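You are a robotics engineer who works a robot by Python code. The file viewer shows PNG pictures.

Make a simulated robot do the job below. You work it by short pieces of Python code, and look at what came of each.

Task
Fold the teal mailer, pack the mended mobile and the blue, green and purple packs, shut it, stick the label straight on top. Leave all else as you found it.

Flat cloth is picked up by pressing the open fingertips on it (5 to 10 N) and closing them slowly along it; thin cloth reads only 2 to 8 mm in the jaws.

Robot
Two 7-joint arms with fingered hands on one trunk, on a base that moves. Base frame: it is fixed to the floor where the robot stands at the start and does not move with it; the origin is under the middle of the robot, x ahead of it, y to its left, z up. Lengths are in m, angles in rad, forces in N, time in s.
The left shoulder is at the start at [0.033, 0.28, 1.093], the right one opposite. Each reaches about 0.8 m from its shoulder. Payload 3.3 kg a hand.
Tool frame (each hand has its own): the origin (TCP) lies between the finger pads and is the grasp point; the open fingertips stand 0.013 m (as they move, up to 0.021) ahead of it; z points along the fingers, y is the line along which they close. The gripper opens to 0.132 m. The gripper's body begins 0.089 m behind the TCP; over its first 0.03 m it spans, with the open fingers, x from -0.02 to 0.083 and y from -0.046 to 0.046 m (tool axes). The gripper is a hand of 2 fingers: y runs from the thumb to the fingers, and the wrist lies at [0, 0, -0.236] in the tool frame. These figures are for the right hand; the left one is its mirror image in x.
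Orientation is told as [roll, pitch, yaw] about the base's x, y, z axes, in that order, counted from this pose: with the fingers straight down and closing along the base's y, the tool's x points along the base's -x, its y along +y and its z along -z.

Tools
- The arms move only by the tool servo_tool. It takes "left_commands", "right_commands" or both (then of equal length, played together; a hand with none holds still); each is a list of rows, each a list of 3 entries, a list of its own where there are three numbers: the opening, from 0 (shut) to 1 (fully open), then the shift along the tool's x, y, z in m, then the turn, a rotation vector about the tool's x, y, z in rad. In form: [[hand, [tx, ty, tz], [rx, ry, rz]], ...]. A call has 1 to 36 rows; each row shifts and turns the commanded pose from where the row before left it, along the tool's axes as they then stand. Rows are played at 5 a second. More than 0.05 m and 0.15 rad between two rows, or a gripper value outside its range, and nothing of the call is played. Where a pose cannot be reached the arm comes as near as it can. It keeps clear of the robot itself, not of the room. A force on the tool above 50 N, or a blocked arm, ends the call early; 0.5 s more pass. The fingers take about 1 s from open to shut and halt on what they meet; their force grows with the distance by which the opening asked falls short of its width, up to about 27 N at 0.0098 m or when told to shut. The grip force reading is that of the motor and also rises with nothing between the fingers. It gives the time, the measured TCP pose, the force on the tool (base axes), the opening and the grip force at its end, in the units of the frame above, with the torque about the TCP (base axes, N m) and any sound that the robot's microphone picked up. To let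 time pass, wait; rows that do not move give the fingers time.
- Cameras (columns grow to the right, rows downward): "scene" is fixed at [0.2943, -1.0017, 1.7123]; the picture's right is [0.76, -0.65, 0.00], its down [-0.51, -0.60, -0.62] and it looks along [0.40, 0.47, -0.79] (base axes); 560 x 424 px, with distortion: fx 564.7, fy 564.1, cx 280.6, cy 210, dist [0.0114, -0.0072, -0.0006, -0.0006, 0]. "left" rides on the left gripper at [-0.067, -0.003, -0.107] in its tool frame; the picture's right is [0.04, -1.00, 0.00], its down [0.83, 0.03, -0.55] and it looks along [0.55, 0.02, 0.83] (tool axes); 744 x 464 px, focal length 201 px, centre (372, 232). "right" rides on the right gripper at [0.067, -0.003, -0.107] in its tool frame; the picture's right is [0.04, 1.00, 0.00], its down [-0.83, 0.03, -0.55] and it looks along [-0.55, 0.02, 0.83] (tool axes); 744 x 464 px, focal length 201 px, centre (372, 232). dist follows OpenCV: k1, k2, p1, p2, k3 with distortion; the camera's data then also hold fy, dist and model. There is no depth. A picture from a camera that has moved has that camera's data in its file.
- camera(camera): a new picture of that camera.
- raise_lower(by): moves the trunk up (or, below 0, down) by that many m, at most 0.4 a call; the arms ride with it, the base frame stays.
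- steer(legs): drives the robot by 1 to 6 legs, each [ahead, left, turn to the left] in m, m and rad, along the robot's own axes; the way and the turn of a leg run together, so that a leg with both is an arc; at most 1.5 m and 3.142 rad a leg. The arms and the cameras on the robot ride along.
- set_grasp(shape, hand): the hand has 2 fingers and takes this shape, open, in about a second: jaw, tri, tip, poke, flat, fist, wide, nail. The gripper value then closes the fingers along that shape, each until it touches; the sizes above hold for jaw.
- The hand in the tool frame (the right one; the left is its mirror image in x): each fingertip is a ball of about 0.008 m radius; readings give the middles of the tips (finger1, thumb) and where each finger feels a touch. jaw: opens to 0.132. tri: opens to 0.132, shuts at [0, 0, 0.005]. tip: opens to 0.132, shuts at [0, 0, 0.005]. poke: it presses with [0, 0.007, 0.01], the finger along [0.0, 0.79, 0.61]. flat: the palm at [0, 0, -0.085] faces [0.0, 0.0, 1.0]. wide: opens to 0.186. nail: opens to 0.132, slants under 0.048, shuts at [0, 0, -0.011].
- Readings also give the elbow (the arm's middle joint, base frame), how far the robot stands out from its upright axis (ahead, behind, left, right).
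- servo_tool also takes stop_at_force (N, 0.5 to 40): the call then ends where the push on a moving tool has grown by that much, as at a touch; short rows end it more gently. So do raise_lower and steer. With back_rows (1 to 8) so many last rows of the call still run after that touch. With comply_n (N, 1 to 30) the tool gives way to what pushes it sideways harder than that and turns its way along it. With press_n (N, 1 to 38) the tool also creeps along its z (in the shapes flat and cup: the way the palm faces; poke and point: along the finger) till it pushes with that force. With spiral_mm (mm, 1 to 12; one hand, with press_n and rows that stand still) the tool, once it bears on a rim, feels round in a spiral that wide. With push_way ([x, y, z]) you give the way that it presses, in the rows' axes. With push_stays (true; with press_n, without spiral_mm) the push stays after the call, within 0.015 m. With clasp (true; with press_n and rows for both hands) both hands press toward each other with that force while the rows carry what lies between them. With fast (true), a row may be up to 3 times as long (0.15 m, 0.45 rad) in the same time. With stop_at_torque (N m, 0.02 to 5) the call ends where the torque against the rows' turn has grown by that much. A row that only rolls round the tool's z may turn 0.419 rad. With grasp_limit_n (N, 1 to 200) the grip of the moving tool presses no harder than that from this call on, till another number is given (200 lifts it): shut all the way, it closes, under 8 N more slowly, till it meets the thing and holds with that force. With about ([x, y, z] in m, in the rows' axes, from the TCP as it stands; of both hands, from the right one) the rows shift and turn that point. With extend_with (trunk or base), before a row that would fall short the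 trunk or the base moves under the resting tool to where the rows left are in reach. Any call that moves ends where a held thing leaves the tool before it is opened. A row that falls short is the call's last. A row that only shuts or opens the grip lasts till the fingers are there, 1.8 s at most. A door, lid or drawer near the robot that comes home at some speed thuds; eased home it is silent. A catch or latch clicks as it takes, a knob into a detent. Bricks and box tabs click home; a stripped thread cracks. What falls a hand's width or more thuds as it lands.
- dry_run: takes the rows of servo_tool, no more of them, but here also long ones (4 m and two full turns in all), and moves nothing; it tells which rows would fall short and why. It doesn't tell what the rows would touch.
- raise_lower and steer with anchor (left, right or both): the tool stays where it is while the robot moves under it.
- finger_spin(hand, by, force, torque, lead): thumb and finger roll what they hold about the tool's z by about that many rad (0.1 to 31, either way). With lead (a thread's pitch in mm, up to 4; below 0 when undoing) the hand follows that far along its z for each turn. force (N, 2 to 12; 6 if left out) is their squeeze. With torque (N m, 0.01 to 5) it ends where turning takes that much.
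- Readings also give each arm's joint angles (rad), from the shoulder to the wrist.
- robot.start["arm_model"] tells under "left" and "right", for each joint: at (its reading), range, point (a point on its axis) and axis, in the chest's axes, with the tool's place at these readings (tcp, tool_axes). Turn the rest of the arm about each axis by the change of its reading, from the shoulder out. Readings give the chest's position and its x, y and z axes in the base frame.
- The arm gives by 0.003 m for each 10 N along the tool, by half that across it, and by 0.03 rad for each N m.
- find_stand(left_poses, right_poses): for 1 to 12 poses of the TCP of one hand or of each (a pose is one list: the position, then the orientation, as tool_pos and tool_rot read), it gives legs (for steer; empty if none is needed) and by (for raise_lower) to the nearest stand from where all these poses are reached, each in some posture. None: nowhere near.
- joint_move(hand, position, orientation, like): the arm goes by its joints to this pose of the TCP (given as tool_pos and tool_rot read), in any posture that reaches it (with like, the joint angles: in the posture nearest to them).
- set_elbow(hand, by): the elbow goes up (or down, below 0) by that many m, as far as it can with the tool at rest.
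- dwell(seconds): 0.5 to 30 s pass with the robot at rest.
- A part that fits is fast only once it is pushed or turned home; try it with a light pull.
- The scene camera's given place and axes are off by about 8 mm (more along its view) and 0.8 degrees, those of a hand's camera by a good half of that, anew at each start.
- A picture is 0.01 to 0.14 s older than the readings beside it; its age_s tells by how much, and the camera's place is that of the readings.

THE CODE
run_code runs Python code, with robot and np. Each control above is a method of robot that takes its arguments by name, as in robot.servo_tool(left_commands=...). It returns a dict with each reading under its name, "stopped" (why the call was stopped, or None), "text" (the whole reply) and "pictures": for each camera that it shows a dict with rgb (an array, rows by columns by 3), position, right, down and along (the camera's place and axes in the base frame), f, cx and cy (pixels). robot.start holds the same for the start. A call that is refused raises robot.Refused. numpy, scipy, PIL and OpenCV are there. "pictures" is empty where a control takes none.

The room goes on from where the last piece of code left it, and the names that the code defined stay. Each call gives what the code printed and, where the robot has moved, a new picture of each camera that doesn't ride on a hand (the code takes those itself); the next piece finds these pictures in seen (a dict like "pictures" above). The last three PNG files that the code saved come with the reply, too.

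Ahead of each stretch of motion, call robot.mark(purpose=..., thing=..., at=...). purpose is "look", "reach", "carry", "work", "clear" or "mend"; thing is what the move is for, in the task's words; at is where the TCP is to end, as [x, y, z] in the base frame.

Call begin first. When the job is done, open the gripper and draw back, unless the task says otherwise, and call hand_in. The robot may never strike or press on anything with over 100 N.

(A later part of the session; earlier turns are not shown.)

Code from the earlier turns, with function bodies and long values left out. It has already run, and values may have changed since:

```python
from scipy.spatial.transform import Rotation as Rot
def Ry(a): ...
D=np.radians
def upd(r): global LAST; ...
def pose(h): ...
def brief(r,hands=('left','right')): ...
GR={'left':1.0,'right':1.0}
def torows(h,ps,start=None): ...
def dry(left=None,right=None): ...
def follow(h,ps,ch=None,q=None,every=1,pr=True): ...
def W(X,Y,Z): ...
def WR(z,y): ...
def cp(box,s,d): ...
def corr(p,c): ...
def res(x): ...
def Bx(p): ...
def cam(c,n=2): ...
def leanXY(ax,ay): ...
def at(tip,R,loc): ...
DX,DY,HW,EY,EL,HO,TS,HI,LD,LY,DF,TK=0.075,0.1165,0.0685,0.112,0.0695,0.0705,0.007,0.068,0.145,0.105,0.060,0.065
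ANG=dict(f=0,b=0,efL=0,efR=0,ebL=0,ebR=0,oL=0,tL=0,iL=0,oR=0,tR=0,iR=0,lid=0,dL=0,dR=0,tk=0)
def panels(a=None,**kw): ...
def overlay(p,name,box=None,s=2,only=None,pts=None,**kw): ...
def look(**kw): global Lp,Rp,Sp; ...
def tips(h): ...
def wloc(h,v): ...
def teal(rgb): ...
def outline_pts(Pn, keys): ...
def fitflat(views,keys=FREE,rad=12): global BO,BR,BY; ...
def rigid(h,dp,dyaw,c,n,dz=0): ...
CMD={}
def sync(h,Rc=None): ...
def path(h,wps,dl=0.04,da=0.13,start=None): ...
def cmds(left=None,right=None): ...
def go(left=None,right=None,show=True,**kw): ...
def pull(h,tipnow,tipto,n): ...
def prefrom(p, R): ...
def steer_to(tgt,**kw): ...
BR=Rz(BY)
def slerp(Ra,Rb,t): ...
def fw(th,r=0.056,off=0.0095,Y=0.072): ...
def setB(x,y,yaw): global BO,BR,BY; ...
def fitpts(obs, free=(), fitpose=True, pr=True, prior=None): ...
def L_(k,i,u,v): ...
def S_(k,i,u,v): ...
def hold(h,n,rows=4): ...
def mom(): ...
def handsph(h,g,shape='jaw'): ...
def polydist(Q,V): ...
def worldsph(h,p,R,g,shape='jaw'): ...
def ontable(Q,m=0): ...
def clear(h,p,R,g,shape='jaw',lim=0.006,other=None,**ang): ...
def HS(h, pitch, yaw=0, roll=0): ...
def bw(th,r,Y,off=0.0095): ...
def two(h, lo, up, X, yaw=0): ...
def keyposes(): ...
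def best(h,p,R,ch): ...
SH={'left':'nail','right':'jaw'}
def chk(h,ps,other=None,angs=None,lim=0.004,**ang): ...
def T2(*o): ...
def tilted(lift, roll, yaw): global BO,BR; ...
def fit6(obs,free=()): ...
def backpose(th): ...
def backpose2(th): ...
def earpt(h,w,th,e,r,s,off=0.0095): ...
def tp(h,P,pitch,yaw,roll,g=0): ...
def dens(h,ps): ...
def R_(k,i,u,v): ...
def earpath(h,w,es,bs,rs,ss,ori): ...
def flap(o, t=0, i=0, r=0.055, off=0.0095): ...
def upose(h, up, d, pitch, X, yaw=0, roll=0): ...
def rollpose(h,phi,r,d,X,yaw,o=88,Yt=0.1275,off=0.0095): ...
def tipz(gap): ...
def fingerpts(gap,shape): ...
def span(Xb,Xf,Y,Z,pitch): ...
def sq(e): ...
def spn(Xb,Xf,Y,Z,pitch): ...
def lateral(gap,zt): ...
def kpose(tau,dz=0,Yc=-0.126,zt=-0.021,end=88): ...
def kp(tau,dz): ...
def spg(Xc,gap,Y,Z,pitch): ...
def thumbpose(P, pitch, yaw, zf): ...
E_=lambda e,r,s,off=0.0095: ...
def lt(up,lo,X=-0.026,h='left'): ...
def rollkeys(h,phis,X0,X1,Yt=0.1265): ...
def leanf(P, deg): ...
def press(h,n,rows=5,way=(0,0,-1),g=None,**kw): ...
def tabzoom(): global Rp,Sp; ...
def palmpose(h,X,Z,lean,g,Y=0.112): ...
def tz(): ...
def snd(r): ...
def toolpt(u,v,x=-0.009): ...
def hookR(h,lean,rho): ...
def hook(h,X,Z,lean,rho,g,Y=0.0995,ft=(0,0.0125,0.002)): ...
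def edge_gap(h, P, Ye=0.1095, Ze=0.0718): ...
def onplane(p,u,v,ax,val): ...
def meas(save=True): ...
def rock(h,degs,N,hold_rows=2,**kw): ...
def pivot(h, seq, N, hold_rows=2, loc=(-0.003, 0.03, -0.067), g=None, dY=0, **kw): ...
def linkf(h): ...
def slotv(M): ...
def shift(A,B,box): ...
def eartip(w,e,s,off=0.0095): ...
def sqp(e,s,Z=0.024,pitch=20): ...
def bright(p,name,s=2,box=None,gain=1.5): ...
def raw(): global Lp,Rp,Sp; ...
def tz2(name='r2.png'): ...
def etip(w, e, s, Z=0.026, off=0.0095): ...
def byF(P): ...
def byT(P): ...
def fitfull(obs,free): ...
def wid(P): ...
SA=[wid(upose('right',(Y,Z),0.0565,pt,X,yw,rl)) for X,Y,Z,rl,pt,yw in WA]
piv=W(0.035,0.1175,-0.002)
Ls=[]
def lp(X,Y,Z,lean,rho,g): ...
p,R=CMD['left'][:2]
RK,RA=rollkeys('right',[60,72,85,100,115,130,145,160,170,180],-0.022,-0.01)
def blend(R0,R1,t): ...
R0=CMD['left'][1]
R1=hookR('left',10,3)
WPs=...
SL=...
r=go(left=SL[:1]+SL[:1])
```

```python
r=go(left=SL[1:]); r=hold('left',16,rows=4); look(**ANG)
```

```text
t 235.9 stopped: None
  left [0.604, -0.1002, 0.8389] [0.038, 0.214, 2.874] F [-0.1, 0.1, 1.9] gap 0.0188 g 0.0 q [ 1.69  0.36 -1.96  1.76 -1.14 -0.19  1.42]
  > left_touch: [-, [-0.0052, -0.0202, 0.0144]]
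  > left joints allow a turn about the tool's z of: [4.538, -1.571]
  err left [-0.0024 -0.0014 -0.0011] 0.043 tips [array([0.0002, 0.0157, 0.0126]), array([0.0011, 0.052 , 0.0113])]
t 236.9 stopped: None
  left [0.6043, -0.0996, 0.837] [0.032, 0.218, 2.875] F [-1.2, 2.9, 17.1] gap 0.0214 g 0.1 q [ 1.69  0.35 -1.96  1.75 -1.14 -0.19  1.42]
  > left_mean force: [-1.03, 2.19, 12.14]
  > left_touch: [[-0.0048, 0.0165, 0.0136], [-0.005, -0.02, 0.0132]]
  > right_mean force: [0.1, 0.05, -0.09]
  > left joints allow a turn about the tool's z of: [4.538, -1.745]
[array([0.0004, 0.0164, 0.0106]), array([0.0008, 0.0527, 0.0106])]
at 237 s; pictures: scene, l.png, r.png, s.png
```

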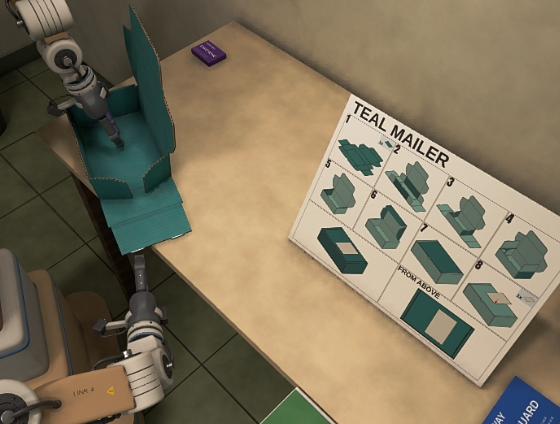

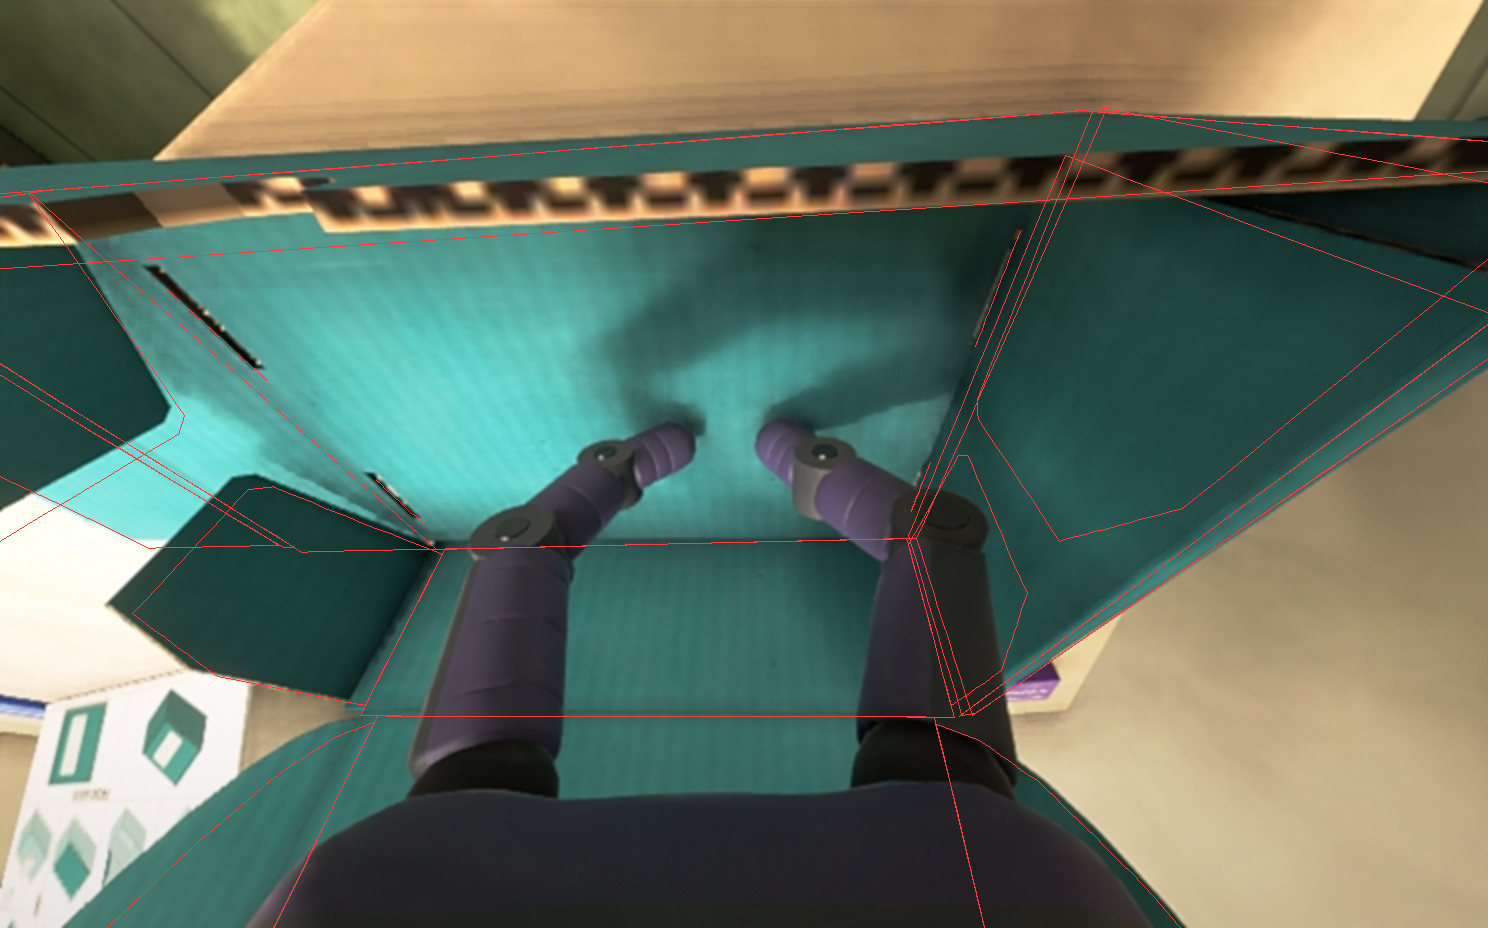

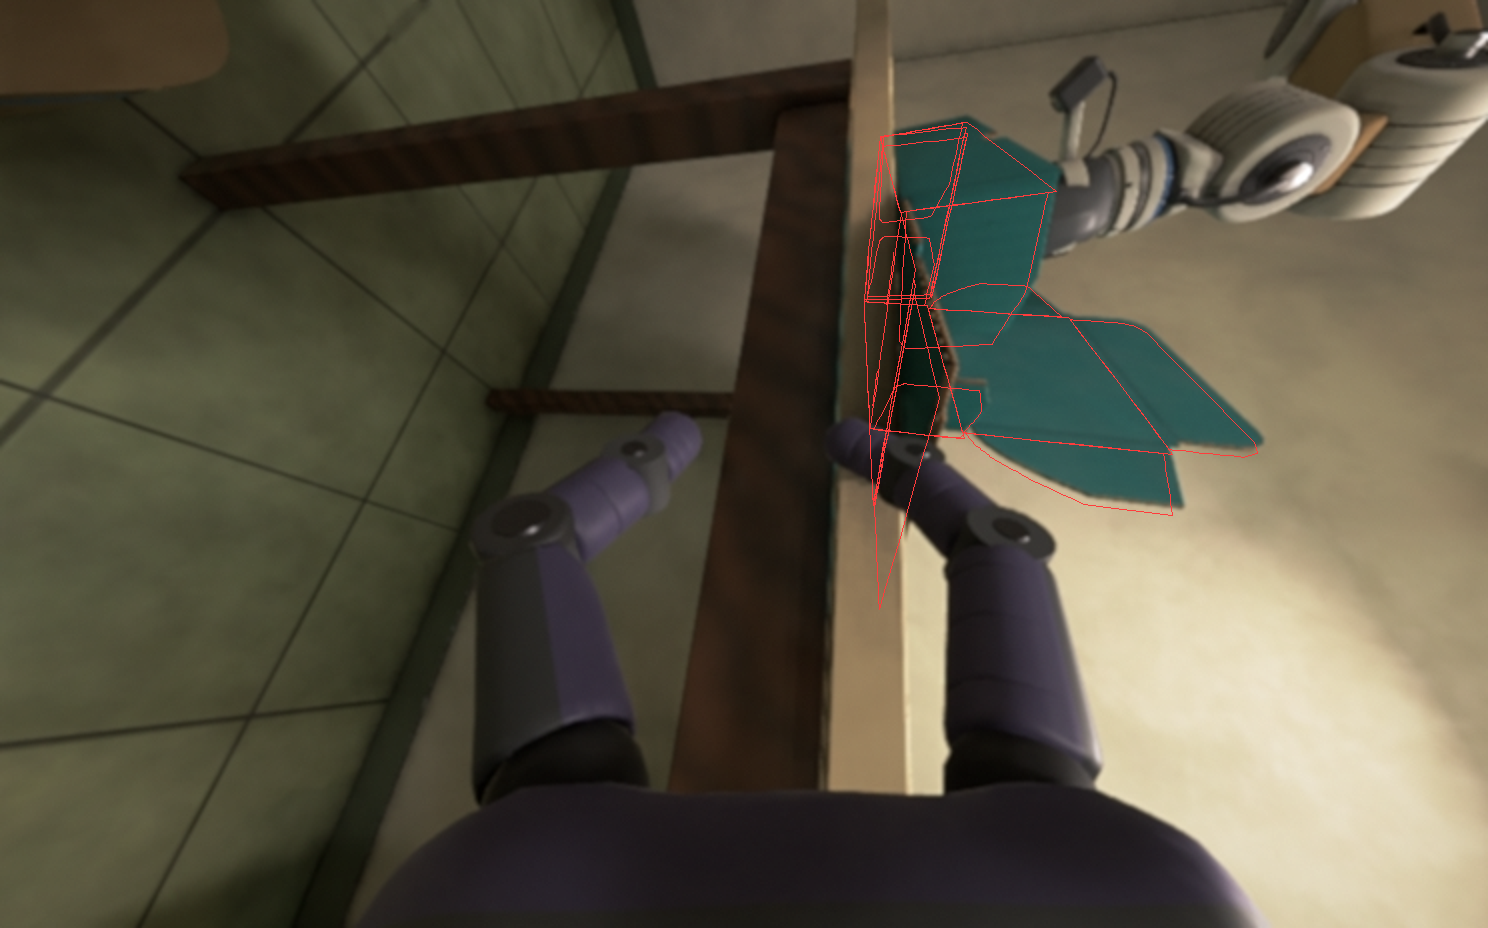

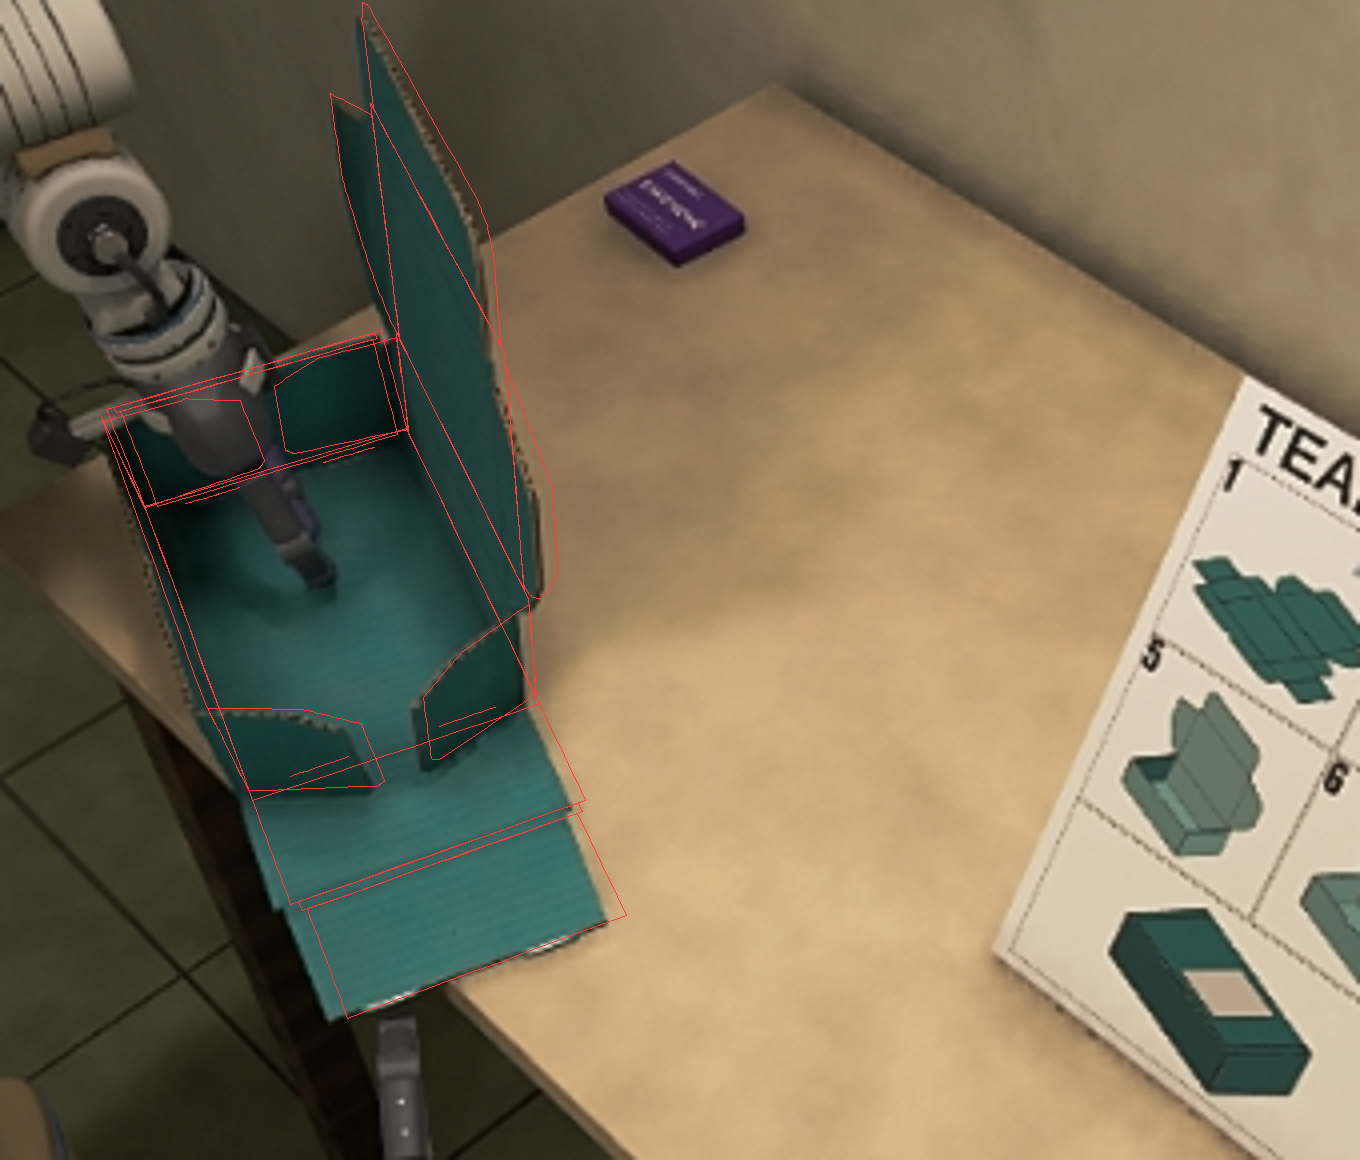

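```python
obs=[L_('sR-1',1,150,267),L_('sR-1',0,258,368),L_('sR1',0,369,474),L_('sR1',1,414,517),L_('base',(1,2),660,541),L_('base',(0,3),700,139),L_('f',(2,3),700,192),L_('b',3,346,714),L_('ebR',3,107,604),L_('ebR',2,255,474),L_('efR',2,170,405),
     L_('sL-1','c',993,288),S_('iR',2,606,922),S_('iR',3,331,1020),S_('oR',3,272,908),S_('b',3,520,612)]
fitpts(obs,free=('f','b','efR','ebR'))
SB=[];AB=[]
for th in (0,3,8,14,20,26,33,42,52,62,71,79,85,89):
    I=lambda v: float(np.interp(th,[0,25,50,70,89],v))
    up=flap(th,0,0,I([0.052,0.053,0.054,0.054,0.054]),I([0.022,0.0115,0.0095,0.0095,0.0095]))
    SB.append(wid(upose('right',up,I([0.0565,0.0565,0.06,0.067,0.074]),I([12,10,8,4,1]),I([-0.044,-0.044,-0.038,-0.028,-0.02]),I([12,12,10,8,6])))); AB.append(dict(ANG,oR=th,efR=max(68,min(90,th+8)),ebR=max(68,min(90,th+8))))
chk('right',SB,other=[(pose('left')[0],pose('left')[1],GR['left'])],angs=AB,lim=0.0)
robot.mark(purpose='work',thing='teal mailer, right side wall',at=[float(v) for v in SB[-1][0]])
r=go(right=SB[:7]); brief(r,('left',)); ANG.update(oR=33); look(**ANG)
```

```text
pose [ 0.5943 -0.1327 -0.2797] {'f': 86.2, 'b': 84.9, 'efR': 66.8, 'ebR': 69.8} res [-0.8 -0.4 -0.8  0.  -0.5 -0.5  0.9  0.6 -0.4  1.9  0.2  0.1 -0.6  5.8 -1.3 -6.2  0.8 -0.2  9.6  3.4  4.2  1.4  0.2 -0.2  0.2  1.3 -0.5 -0.1 -1.9]
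   right 0 iR:Fmid-5
   right 1 iR:Fmid-4
   right 2 iR:Fmid-2
   right 3 iR:Fdist-1
   right 4 iR:Fdist-1
   right 5 iR:Fdist-1
t 238.8 stopped: None
  right [0.4857, -0.3549, 0.8583] [1.406, 0.0, -0.482] F [-0.4, -1.4, -0.9] gap 0.0406 g 0.2 q [ 0.48  0.74 -0.8   1.48 -0.71  0.58  0.46]
  > left_touch: [-, [-0.006, -0.0199, 0.0143]]
  > right_touch: [[0.005, 0.0349, 0.009], -]
  > right joints allow a turn about the tool's z of: [2.793, -4.363]
  err right [ 0.0003 -0.0024  0.0018] 0.004 tips [array([-0.0415, -0.234 ,  0.0616]), array([-0.043 , -0.2432,  0.0058])]
t 238.8 stopped: None
  left [0.605, -0.1008, 0.8392] [0.03, 0.217, 2.875] F [-2.0, 0.6, 14.8] gap 0.0206 g 0.1 q [ 1.69  0.35 -1.96  1.75 -1.14 -0.19  1.42]
  > left_touch: [-, [-0.006, -0.0199, 0.0143]]
  > right_touch: [[0.005, 0.0349, 0.009], -]
  > right joints allow a turn about the tool's z of: [2.793, -4.363]
at 239 s; pictures: scene, l.png, r.png, s.png
```

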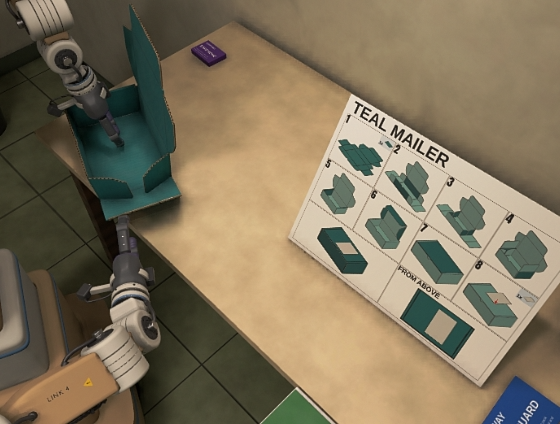

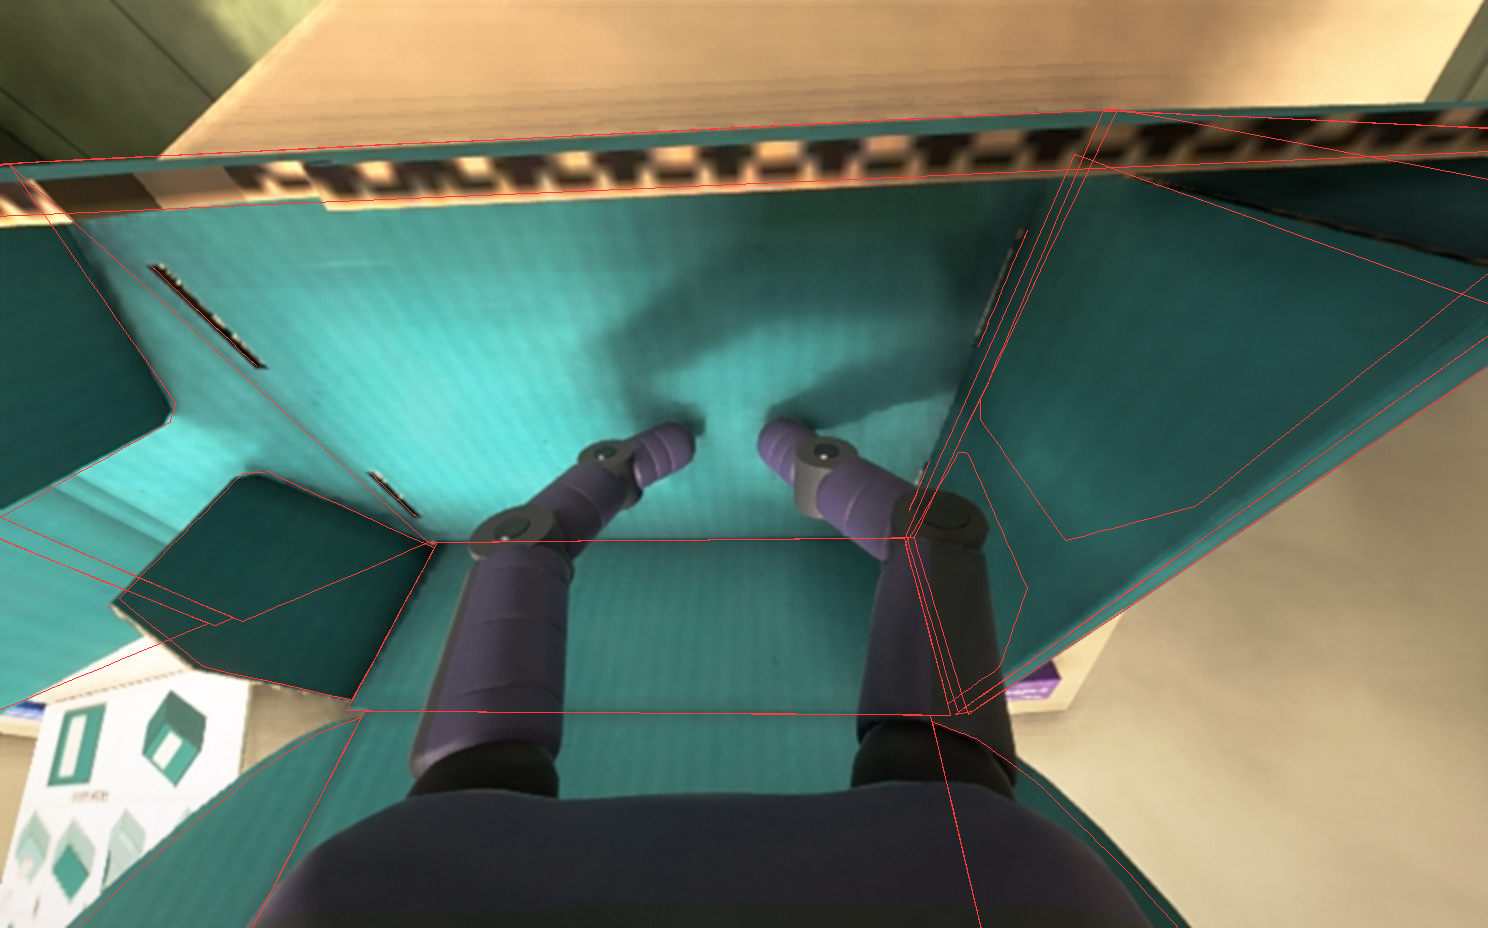

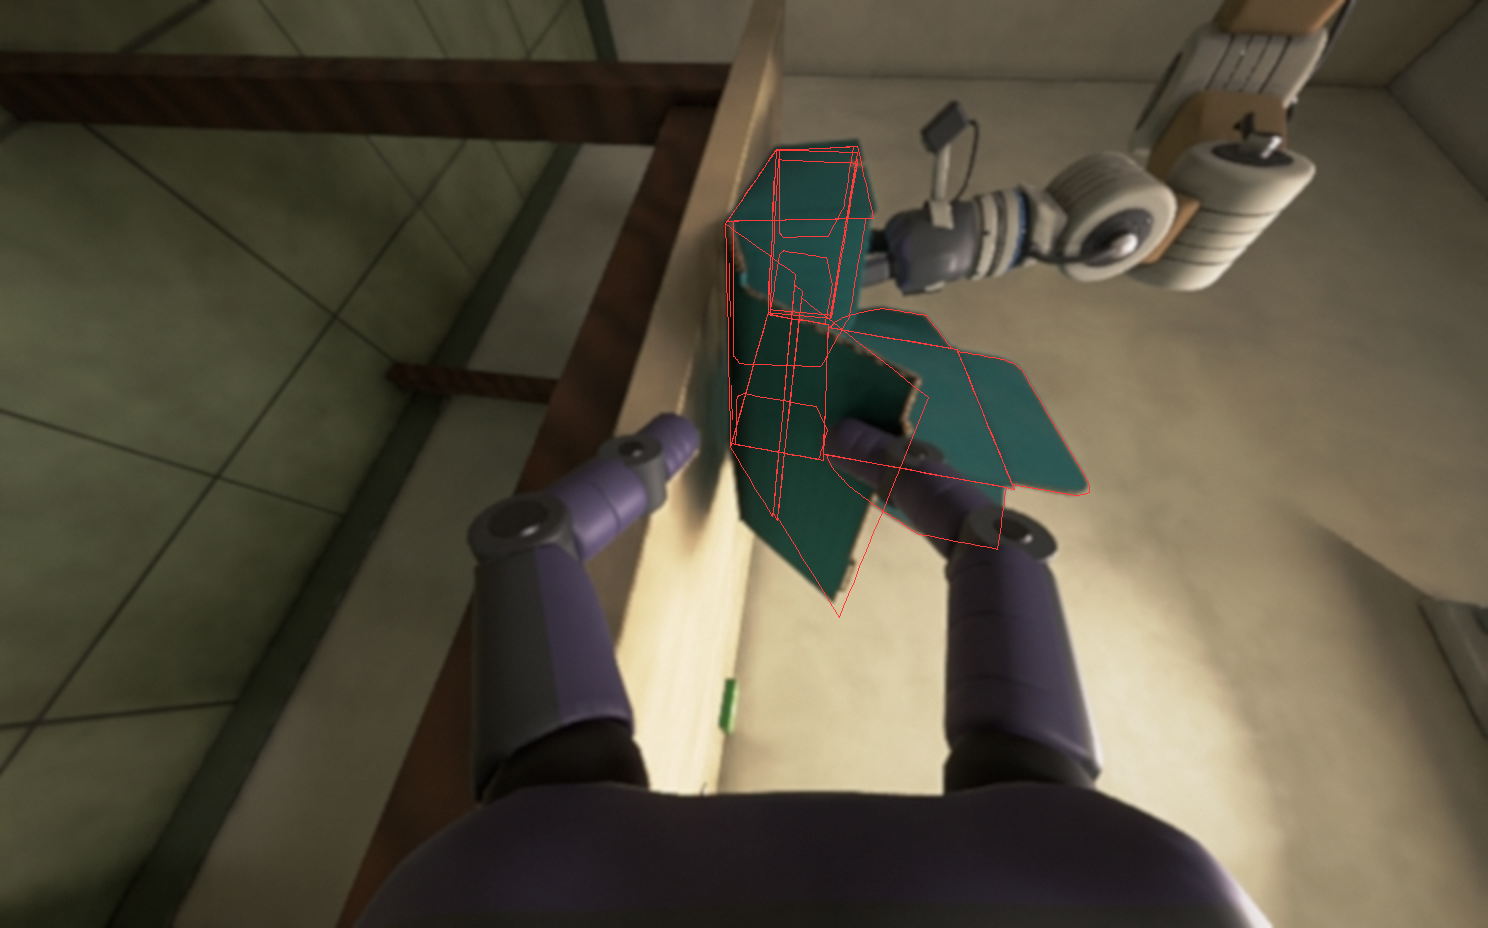

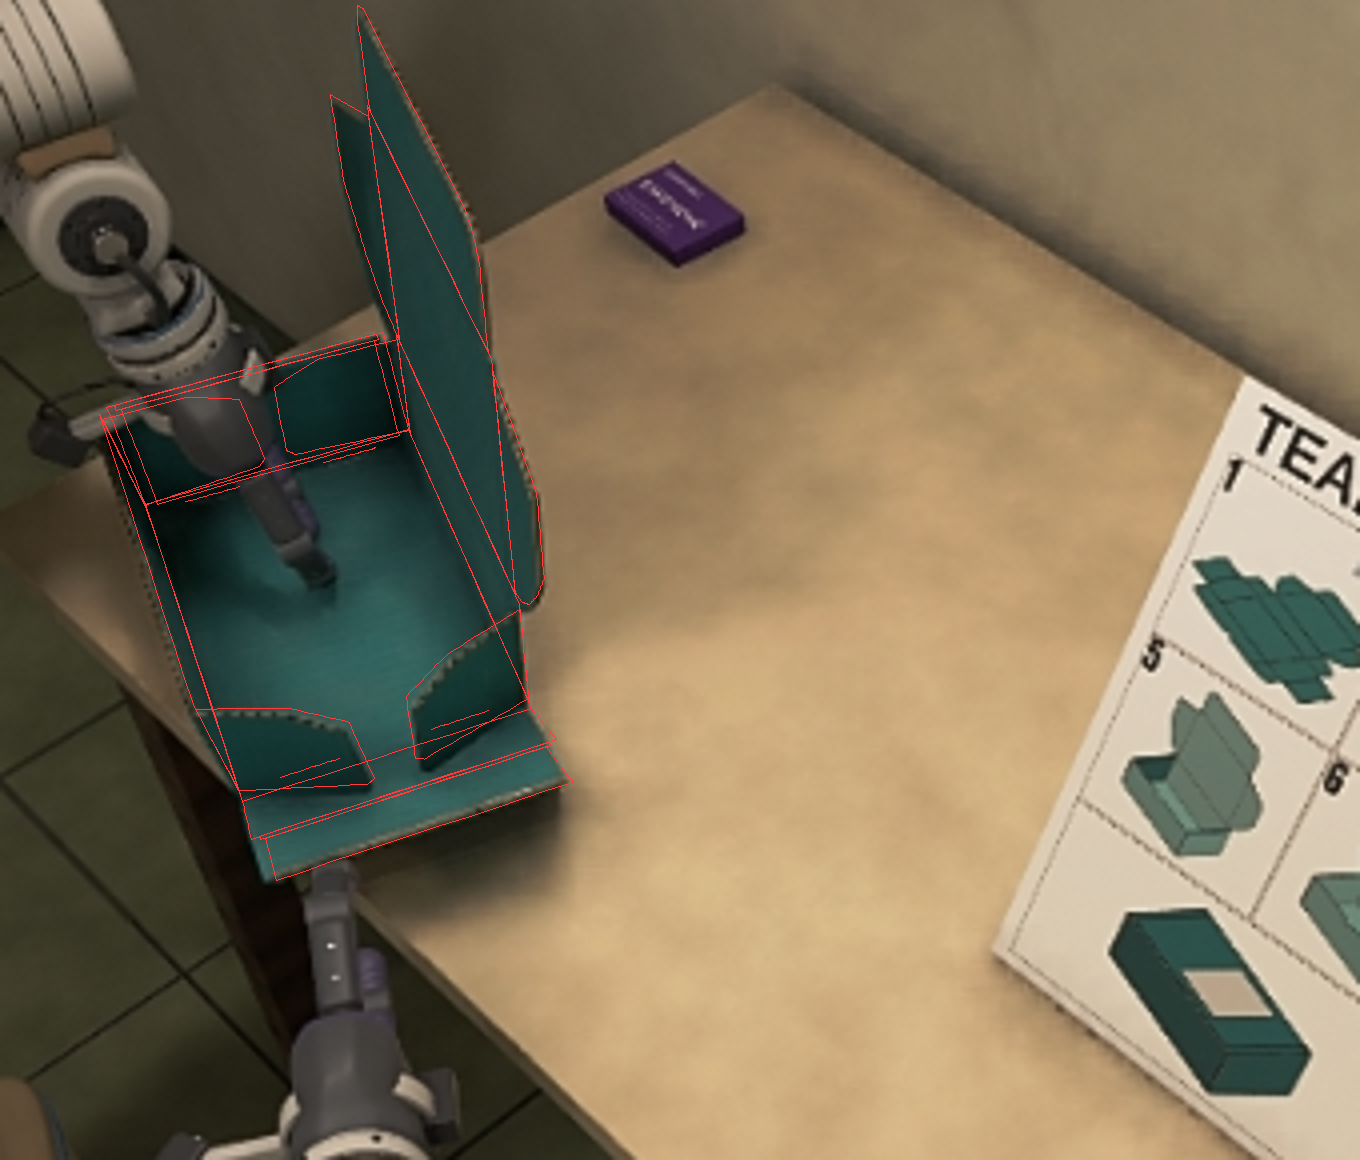

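```python
obs=[R_('oR',3,741,282),R_('oR',2,740,518),R_('iR',3,921,378),R_('iR',2,834,601),L_('oR',2,152,640),L_('f',(2,3),700,167),L_('b',3,346,712)]
fitpts(obs,free=('oR','tR','iR','f','b'),fitpose=False)
def owp(th,r=0.061,off=0.0095):
    return np.array([DY+r*np.cos(D(th))+off*np.sin(D(th)),r*np.sin(D(th))-off*np.cos(D(th))-0.001])
o=ANG['oR']
SC=[wid(upose('right',u,0.0565,pt,X,10)) for u,pt,X in (((0.222,0.042),7,-0.049),((0.208,0.022),5,-0.055),((0.194,0.006),4,-0.058),((0.181,0.001),4,-0.059))]
SD=[wid(upose('right',owp(th,0.062),0.0565,4,-0.059,10)) for th in (15,19,23)]
chk('right',SC+SD,angs=[dict(ANG,tR=25,iR=25)]*7,lim=0.006)
r=dry(right=SC+SD)
```

```text
pose [ 0.5943 -0.1327 -0.2797] {'oR': 16.5, 'tR': 1.5, 'iR': 37.0, 'f': 85.3, 'b': 85.0} res [  1.2  -1.3   1.    2.8  -0.5   0.2   1.7  -0.1  53.9 -29.2  -0.    0.1  -0.5]
   right 3 oR:Fdist5 tR:Fdist5
   right 4 oR:Fdist0 tR:Fdist0 iR:Fdist1
   right 5 oR:Fdist-3 tR:Fdist-4 iR:Fdist-2
   right 6 oR:Fdist-8 tR:Fdist-7 iR:Fdist-7
DRY 7 every row is in reach
right fingertips at the last pose, as now bent (base frame): [[0.489, -0.287, 0.835], [0.487, -0.291, 0.778]]
at 239 s; pictures: scene
```

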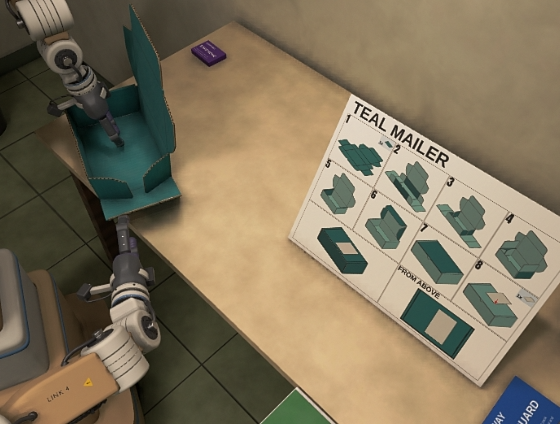

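```python
SC=[wid(upose('right',u,0.0565,pt,X,10)) for u,pt,X in (((0.222,0.042),7,-0.049),((0.208,0.022),5,-0.055),((0.194,0.007),4,-0.058),((0.181,0.003),4,-0.059))]
SD=[wid(upose('right',owp(th,0.062),0.0565,4,-0.059,10)) for th in (16,19,22,25)]
r=go(right=SC); r=go(right=SD,stop_at_force=4.5); brief(r,('left',)); ANG.update(oR=27); look(**ANG)
```

```text
t 240.1 stopped: None
  right [0.4834, -0.2982, 0.7964] [1.503, 0.004, -0.456] F [-1.3, -3.1, -3.5] gap 0.0391 g 0.1 q [ 0.48  0.52 -0.96  1.15 -0.64  0.74  0.25]
  > left_touch: [-, [-0.0056, -0.0211, 0.0138]]
  > right_touch: [[0.0014, 0.0499, -0.0069], -]
  > right joints allow a turn about the tool's z of: [3.316, -4.538]
  err right [-0.0011 -0.0016 -0.0009] 0.005 tips [array([-0.0599, -0.1826,  0.0005]), array([-0.0607, -0.187 , -0.0549])]
t 241.5 stopped: None
  right [0.4853, -0.2947, 0.809] [1.501, 0.004, -0.456] F [-1.9, -3.0, -3.5] gap 0.0407 g 0.1 q [ 0.47  0.54 -0.93  1.23 -0.65  0.69  0.28]
  > left_touch: [[-0.0051, 0.0139, 0.013], [-0.0055, -0.021, 0.0138]]
  > right_touch: [[0.001, 0.0495, -0.0077], -]
  > right joints allow a turn about the tool's z of: [3.316, -4.363]
  err right [-0.0004 -0.0022 -0.0019] 0.004 tips [array([-0.0586, -0.1783,  0.0146]), array([-0.0599, -0.1832, -0.0423])]
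t 241.5 stopped: None
  left [0.6041, -0.0998, 0.8415] [0.033, 0.219, 2.876] F [0.7, 3.6, 15.7] gap 0.0219 g 5.5 q [ 1.7   0.35 -1.95  1.76 -1.15 -0.18  1.42]
  > left_touch: [[-0.0051, 0.0139, 0.013], [-0.0055, -0.021, 0.0138]]
  > right_touch: [[0.001, 0.0495, -0.0077], -]
  > right joints allow a turn about the tool's z of: [3.316, -4.363]
at 242 s; pictures: scene, l.png, r.png, s.png
```

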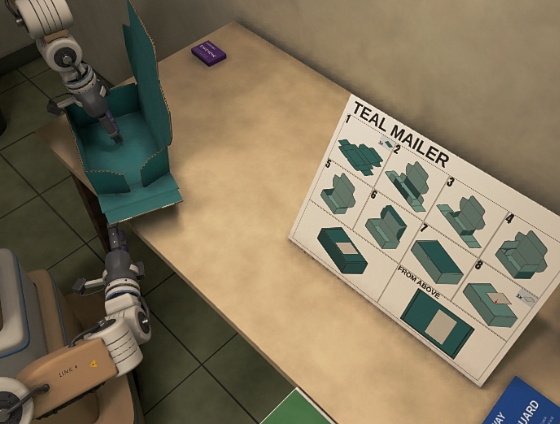

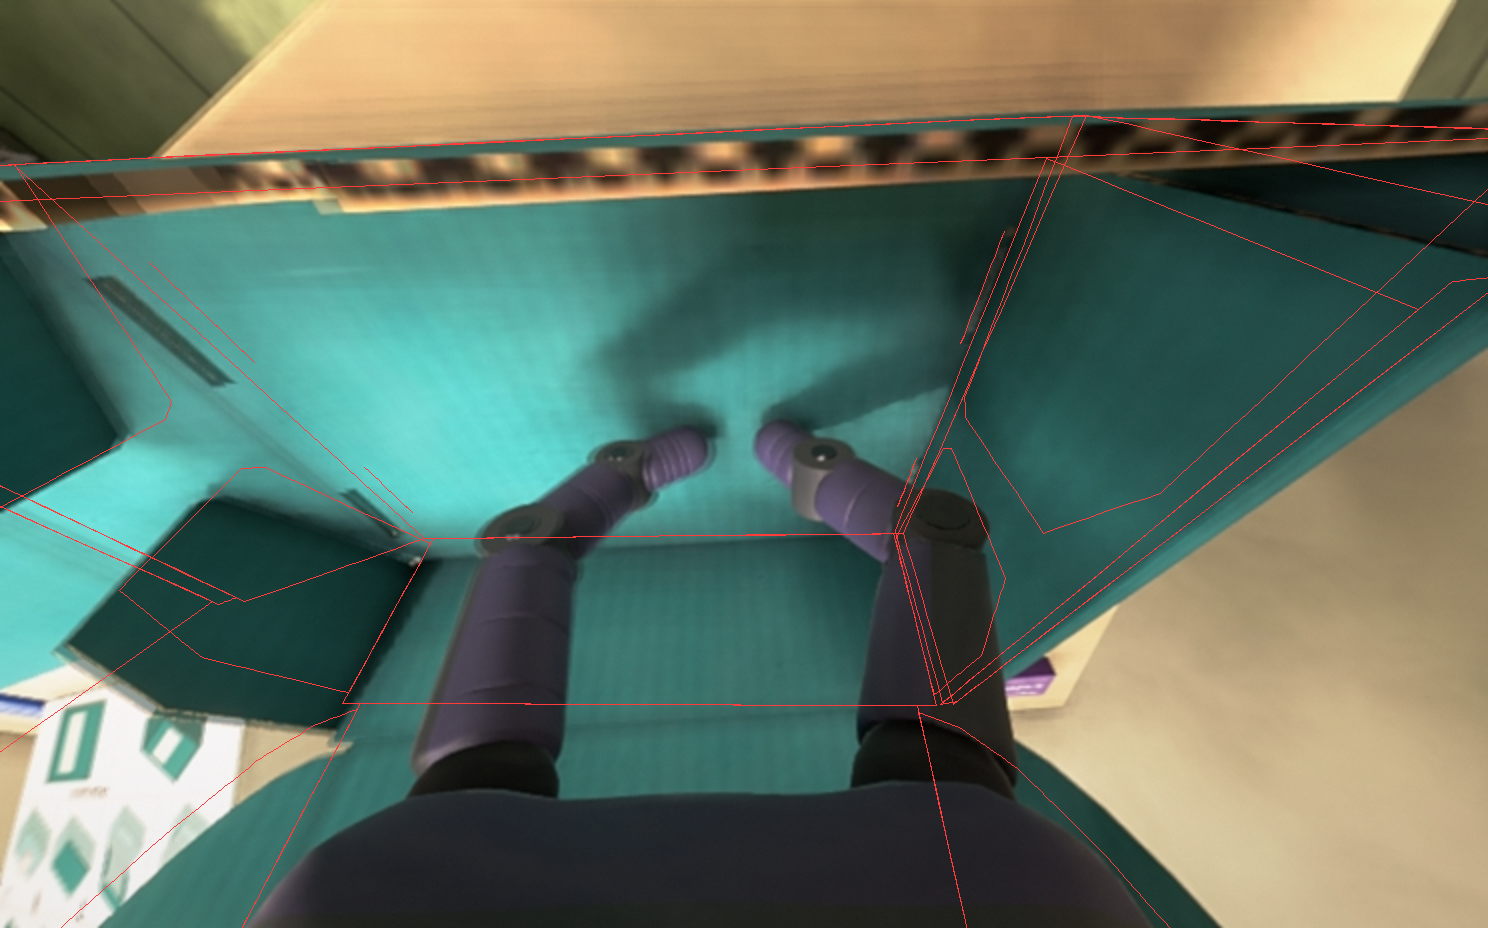

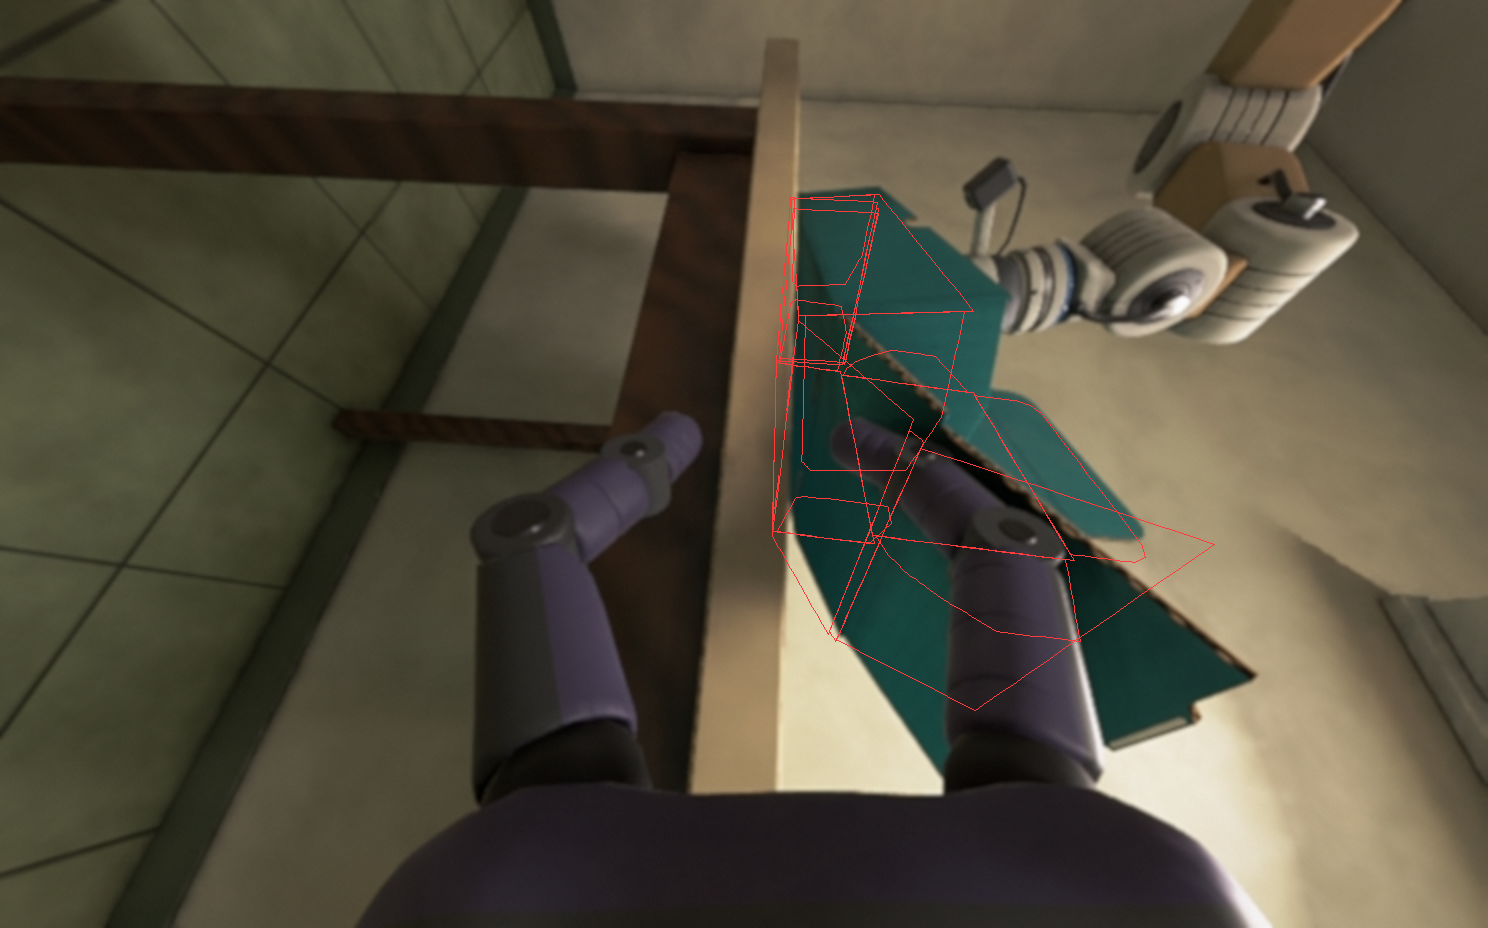

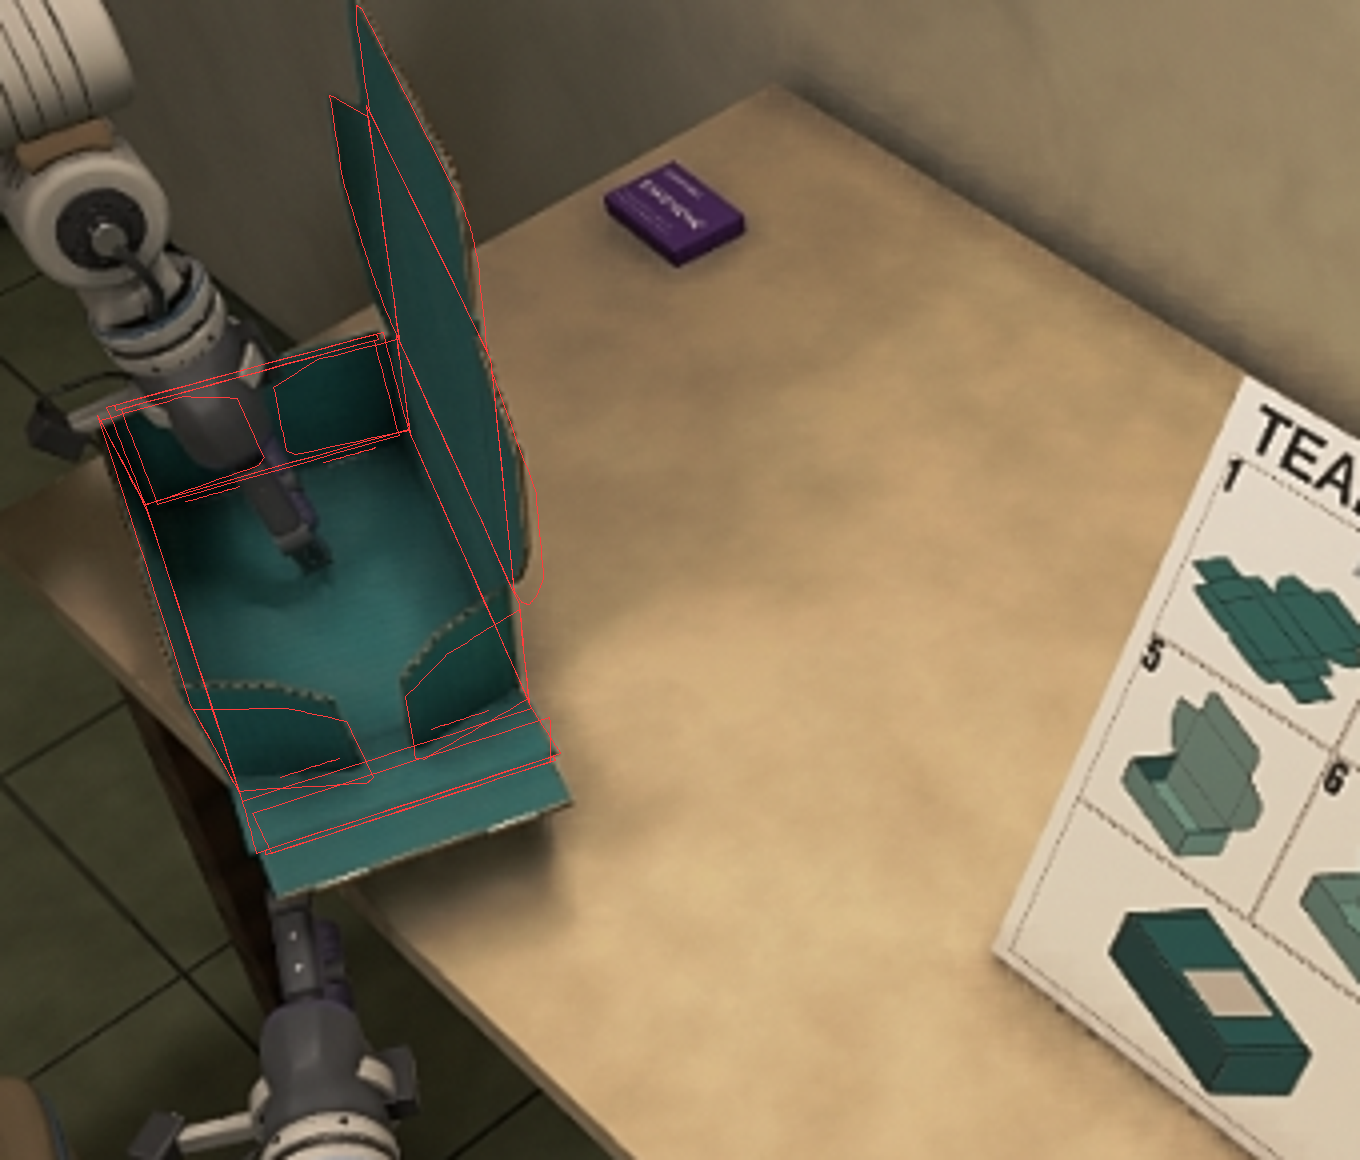

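```python
ANG.update(oR=0,tR=0,iR=5,f=85.3,b=85,efR=67,ebR=68)
WB=[(-0.059,0.185,-0.006,0,4,10),(-0.058,0.21,-0.028,0,6,10),(-0.055,0.245,-0.032,2,9,11),(-0.052,0.275,-0.024,10,12,12),(-0.05,0.29,-0.004,18,12,12),(-0.05,0.292,0.018,26,13,12),(-0.048,0.288,0.038,34,14,11),(-0.043,0.277,0.052,42,15,10),
    (-0.033,0.26,0.06,50,16,9),(-0.02,0.238,0.061,58,17,7),(-0.004,0.212,0.056,66,18,5),(0.012,0.186,0.047,74,19,3),(0.024,0.162,0.039,82,20,1),(0.028,0.142,0.033,90,20,0)]
SE=[wid(upose('right',(Y,Z),0.0565,pt,X,yw,rl)) for X,Y,Z,rl,pt,yw in WB]
chk('right',SE[1:],angs=[dict(ANG,iR=8)]*len(SE),lim=0.005)
r=dry(right=SE)
robot.mark(purpose='mend',thing='teal mailer, right ears',at=[float(v) for v in W(0,-0.075,0.032)])
r=go(right=SE); brief(r,('left',)); look(**ANG)
```

```text
right 0 iR:Fmid-6
   right 12 efR:Ttip-1 ebR:Ftip0
DRY 14 every row is in reach
right fingertips at the last pose, as now bent (base frame): [[0.584, -0.277, 0.855], [0.528, -0.262, 0.855]]
Traceback (most recent call last):
  File "code171", line 8, in <module>
    r=go(right=SE); brief(r,('left',)); look(**ANG)
  File "code28", line 27, in go
    d,c=cmds(left,right); r=upd(robot.servo_tool(**c,**kw))
                                ~~~~~~~~~~~~~~~~^^^^^^^^^^
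Refused: row 4 steps farther than a row can; nothing moved
at 242 s; pictures: scene
```

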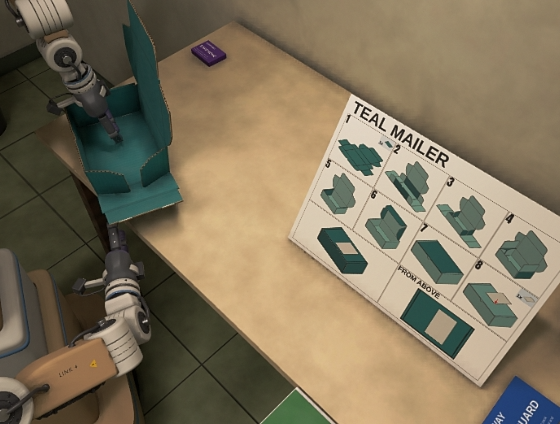

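```python
import inspect
print(ANG)
print(pose('right'), pose('left'))
for p in SE: print(np.round(Bx(p[0]),4) if len(p)==3 else p, p[2] if len(p)==3 else '')
raw()
```

```text
{'f': 85.3, 'b': 85, 'efL': 90, 'efR': 67, 'ebL': 90, 'ebR': 68, 'oL': 90.8, 'tL': 80, 'iL': 100, 'oR': 0, 'tR': 0, 'iR': 5, 'lid': 0, 'dL': 6.7, 'dR': 0, 'tk': 0}
(array([ 0.4853, -0.2947,  0.809 ]), array([[-0.8978,  0.0343,  0.439 ],
       [ 0.4404,  0.0609,  0.8958],
       [ 0.004 ,  0.9976, -0.0697]])) (array([ 0.6041, -0.0998,  0.8415]), array([[ 0.9419, -0.2693,  0.2009],
       [-0.2562, -0.9625, -0.0888],
       [ 0.2173,  0.0322, -0.9756]]))
[-0.0602 -0.1919 -0.0338] 0.21774193548387097
[-0.0594 -0.2178 -0.0556] 0.21774193548387097
[-0.0578 -0.254  -0.0591] 0.21774193548387097
[-0.059  -0.2844 -0.0502] 0.21774193548387097
[-0.0607 -0.2984 -0.0292] 0.21774193548387097
[-0.0643 -0.2998 -0.0056] 0.21774193548387097
[-0.0655 -0.2953  0.0165] 0.21774193548387097
[-0.0634 -0.2838  0.033 ] 0.21774193548387097
[-0.0559 -0.2663  0.0439] 0.21774193548387097
[-0.0449 -0.2442  0.0481] 0.21774193548387097
[-0.0304 -0.218   0.0466] 0.21774193548387097
[-0.0155 -0.1918  0.0413] 0.21774193548387097
[-0.0041 -0.1676  0.037 ] 0.21774193548387097
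[-0.0002 -0.1467  0.0347] 0.21774193548387097
at 242 s; pictures: l.png, r.png, s.png
```

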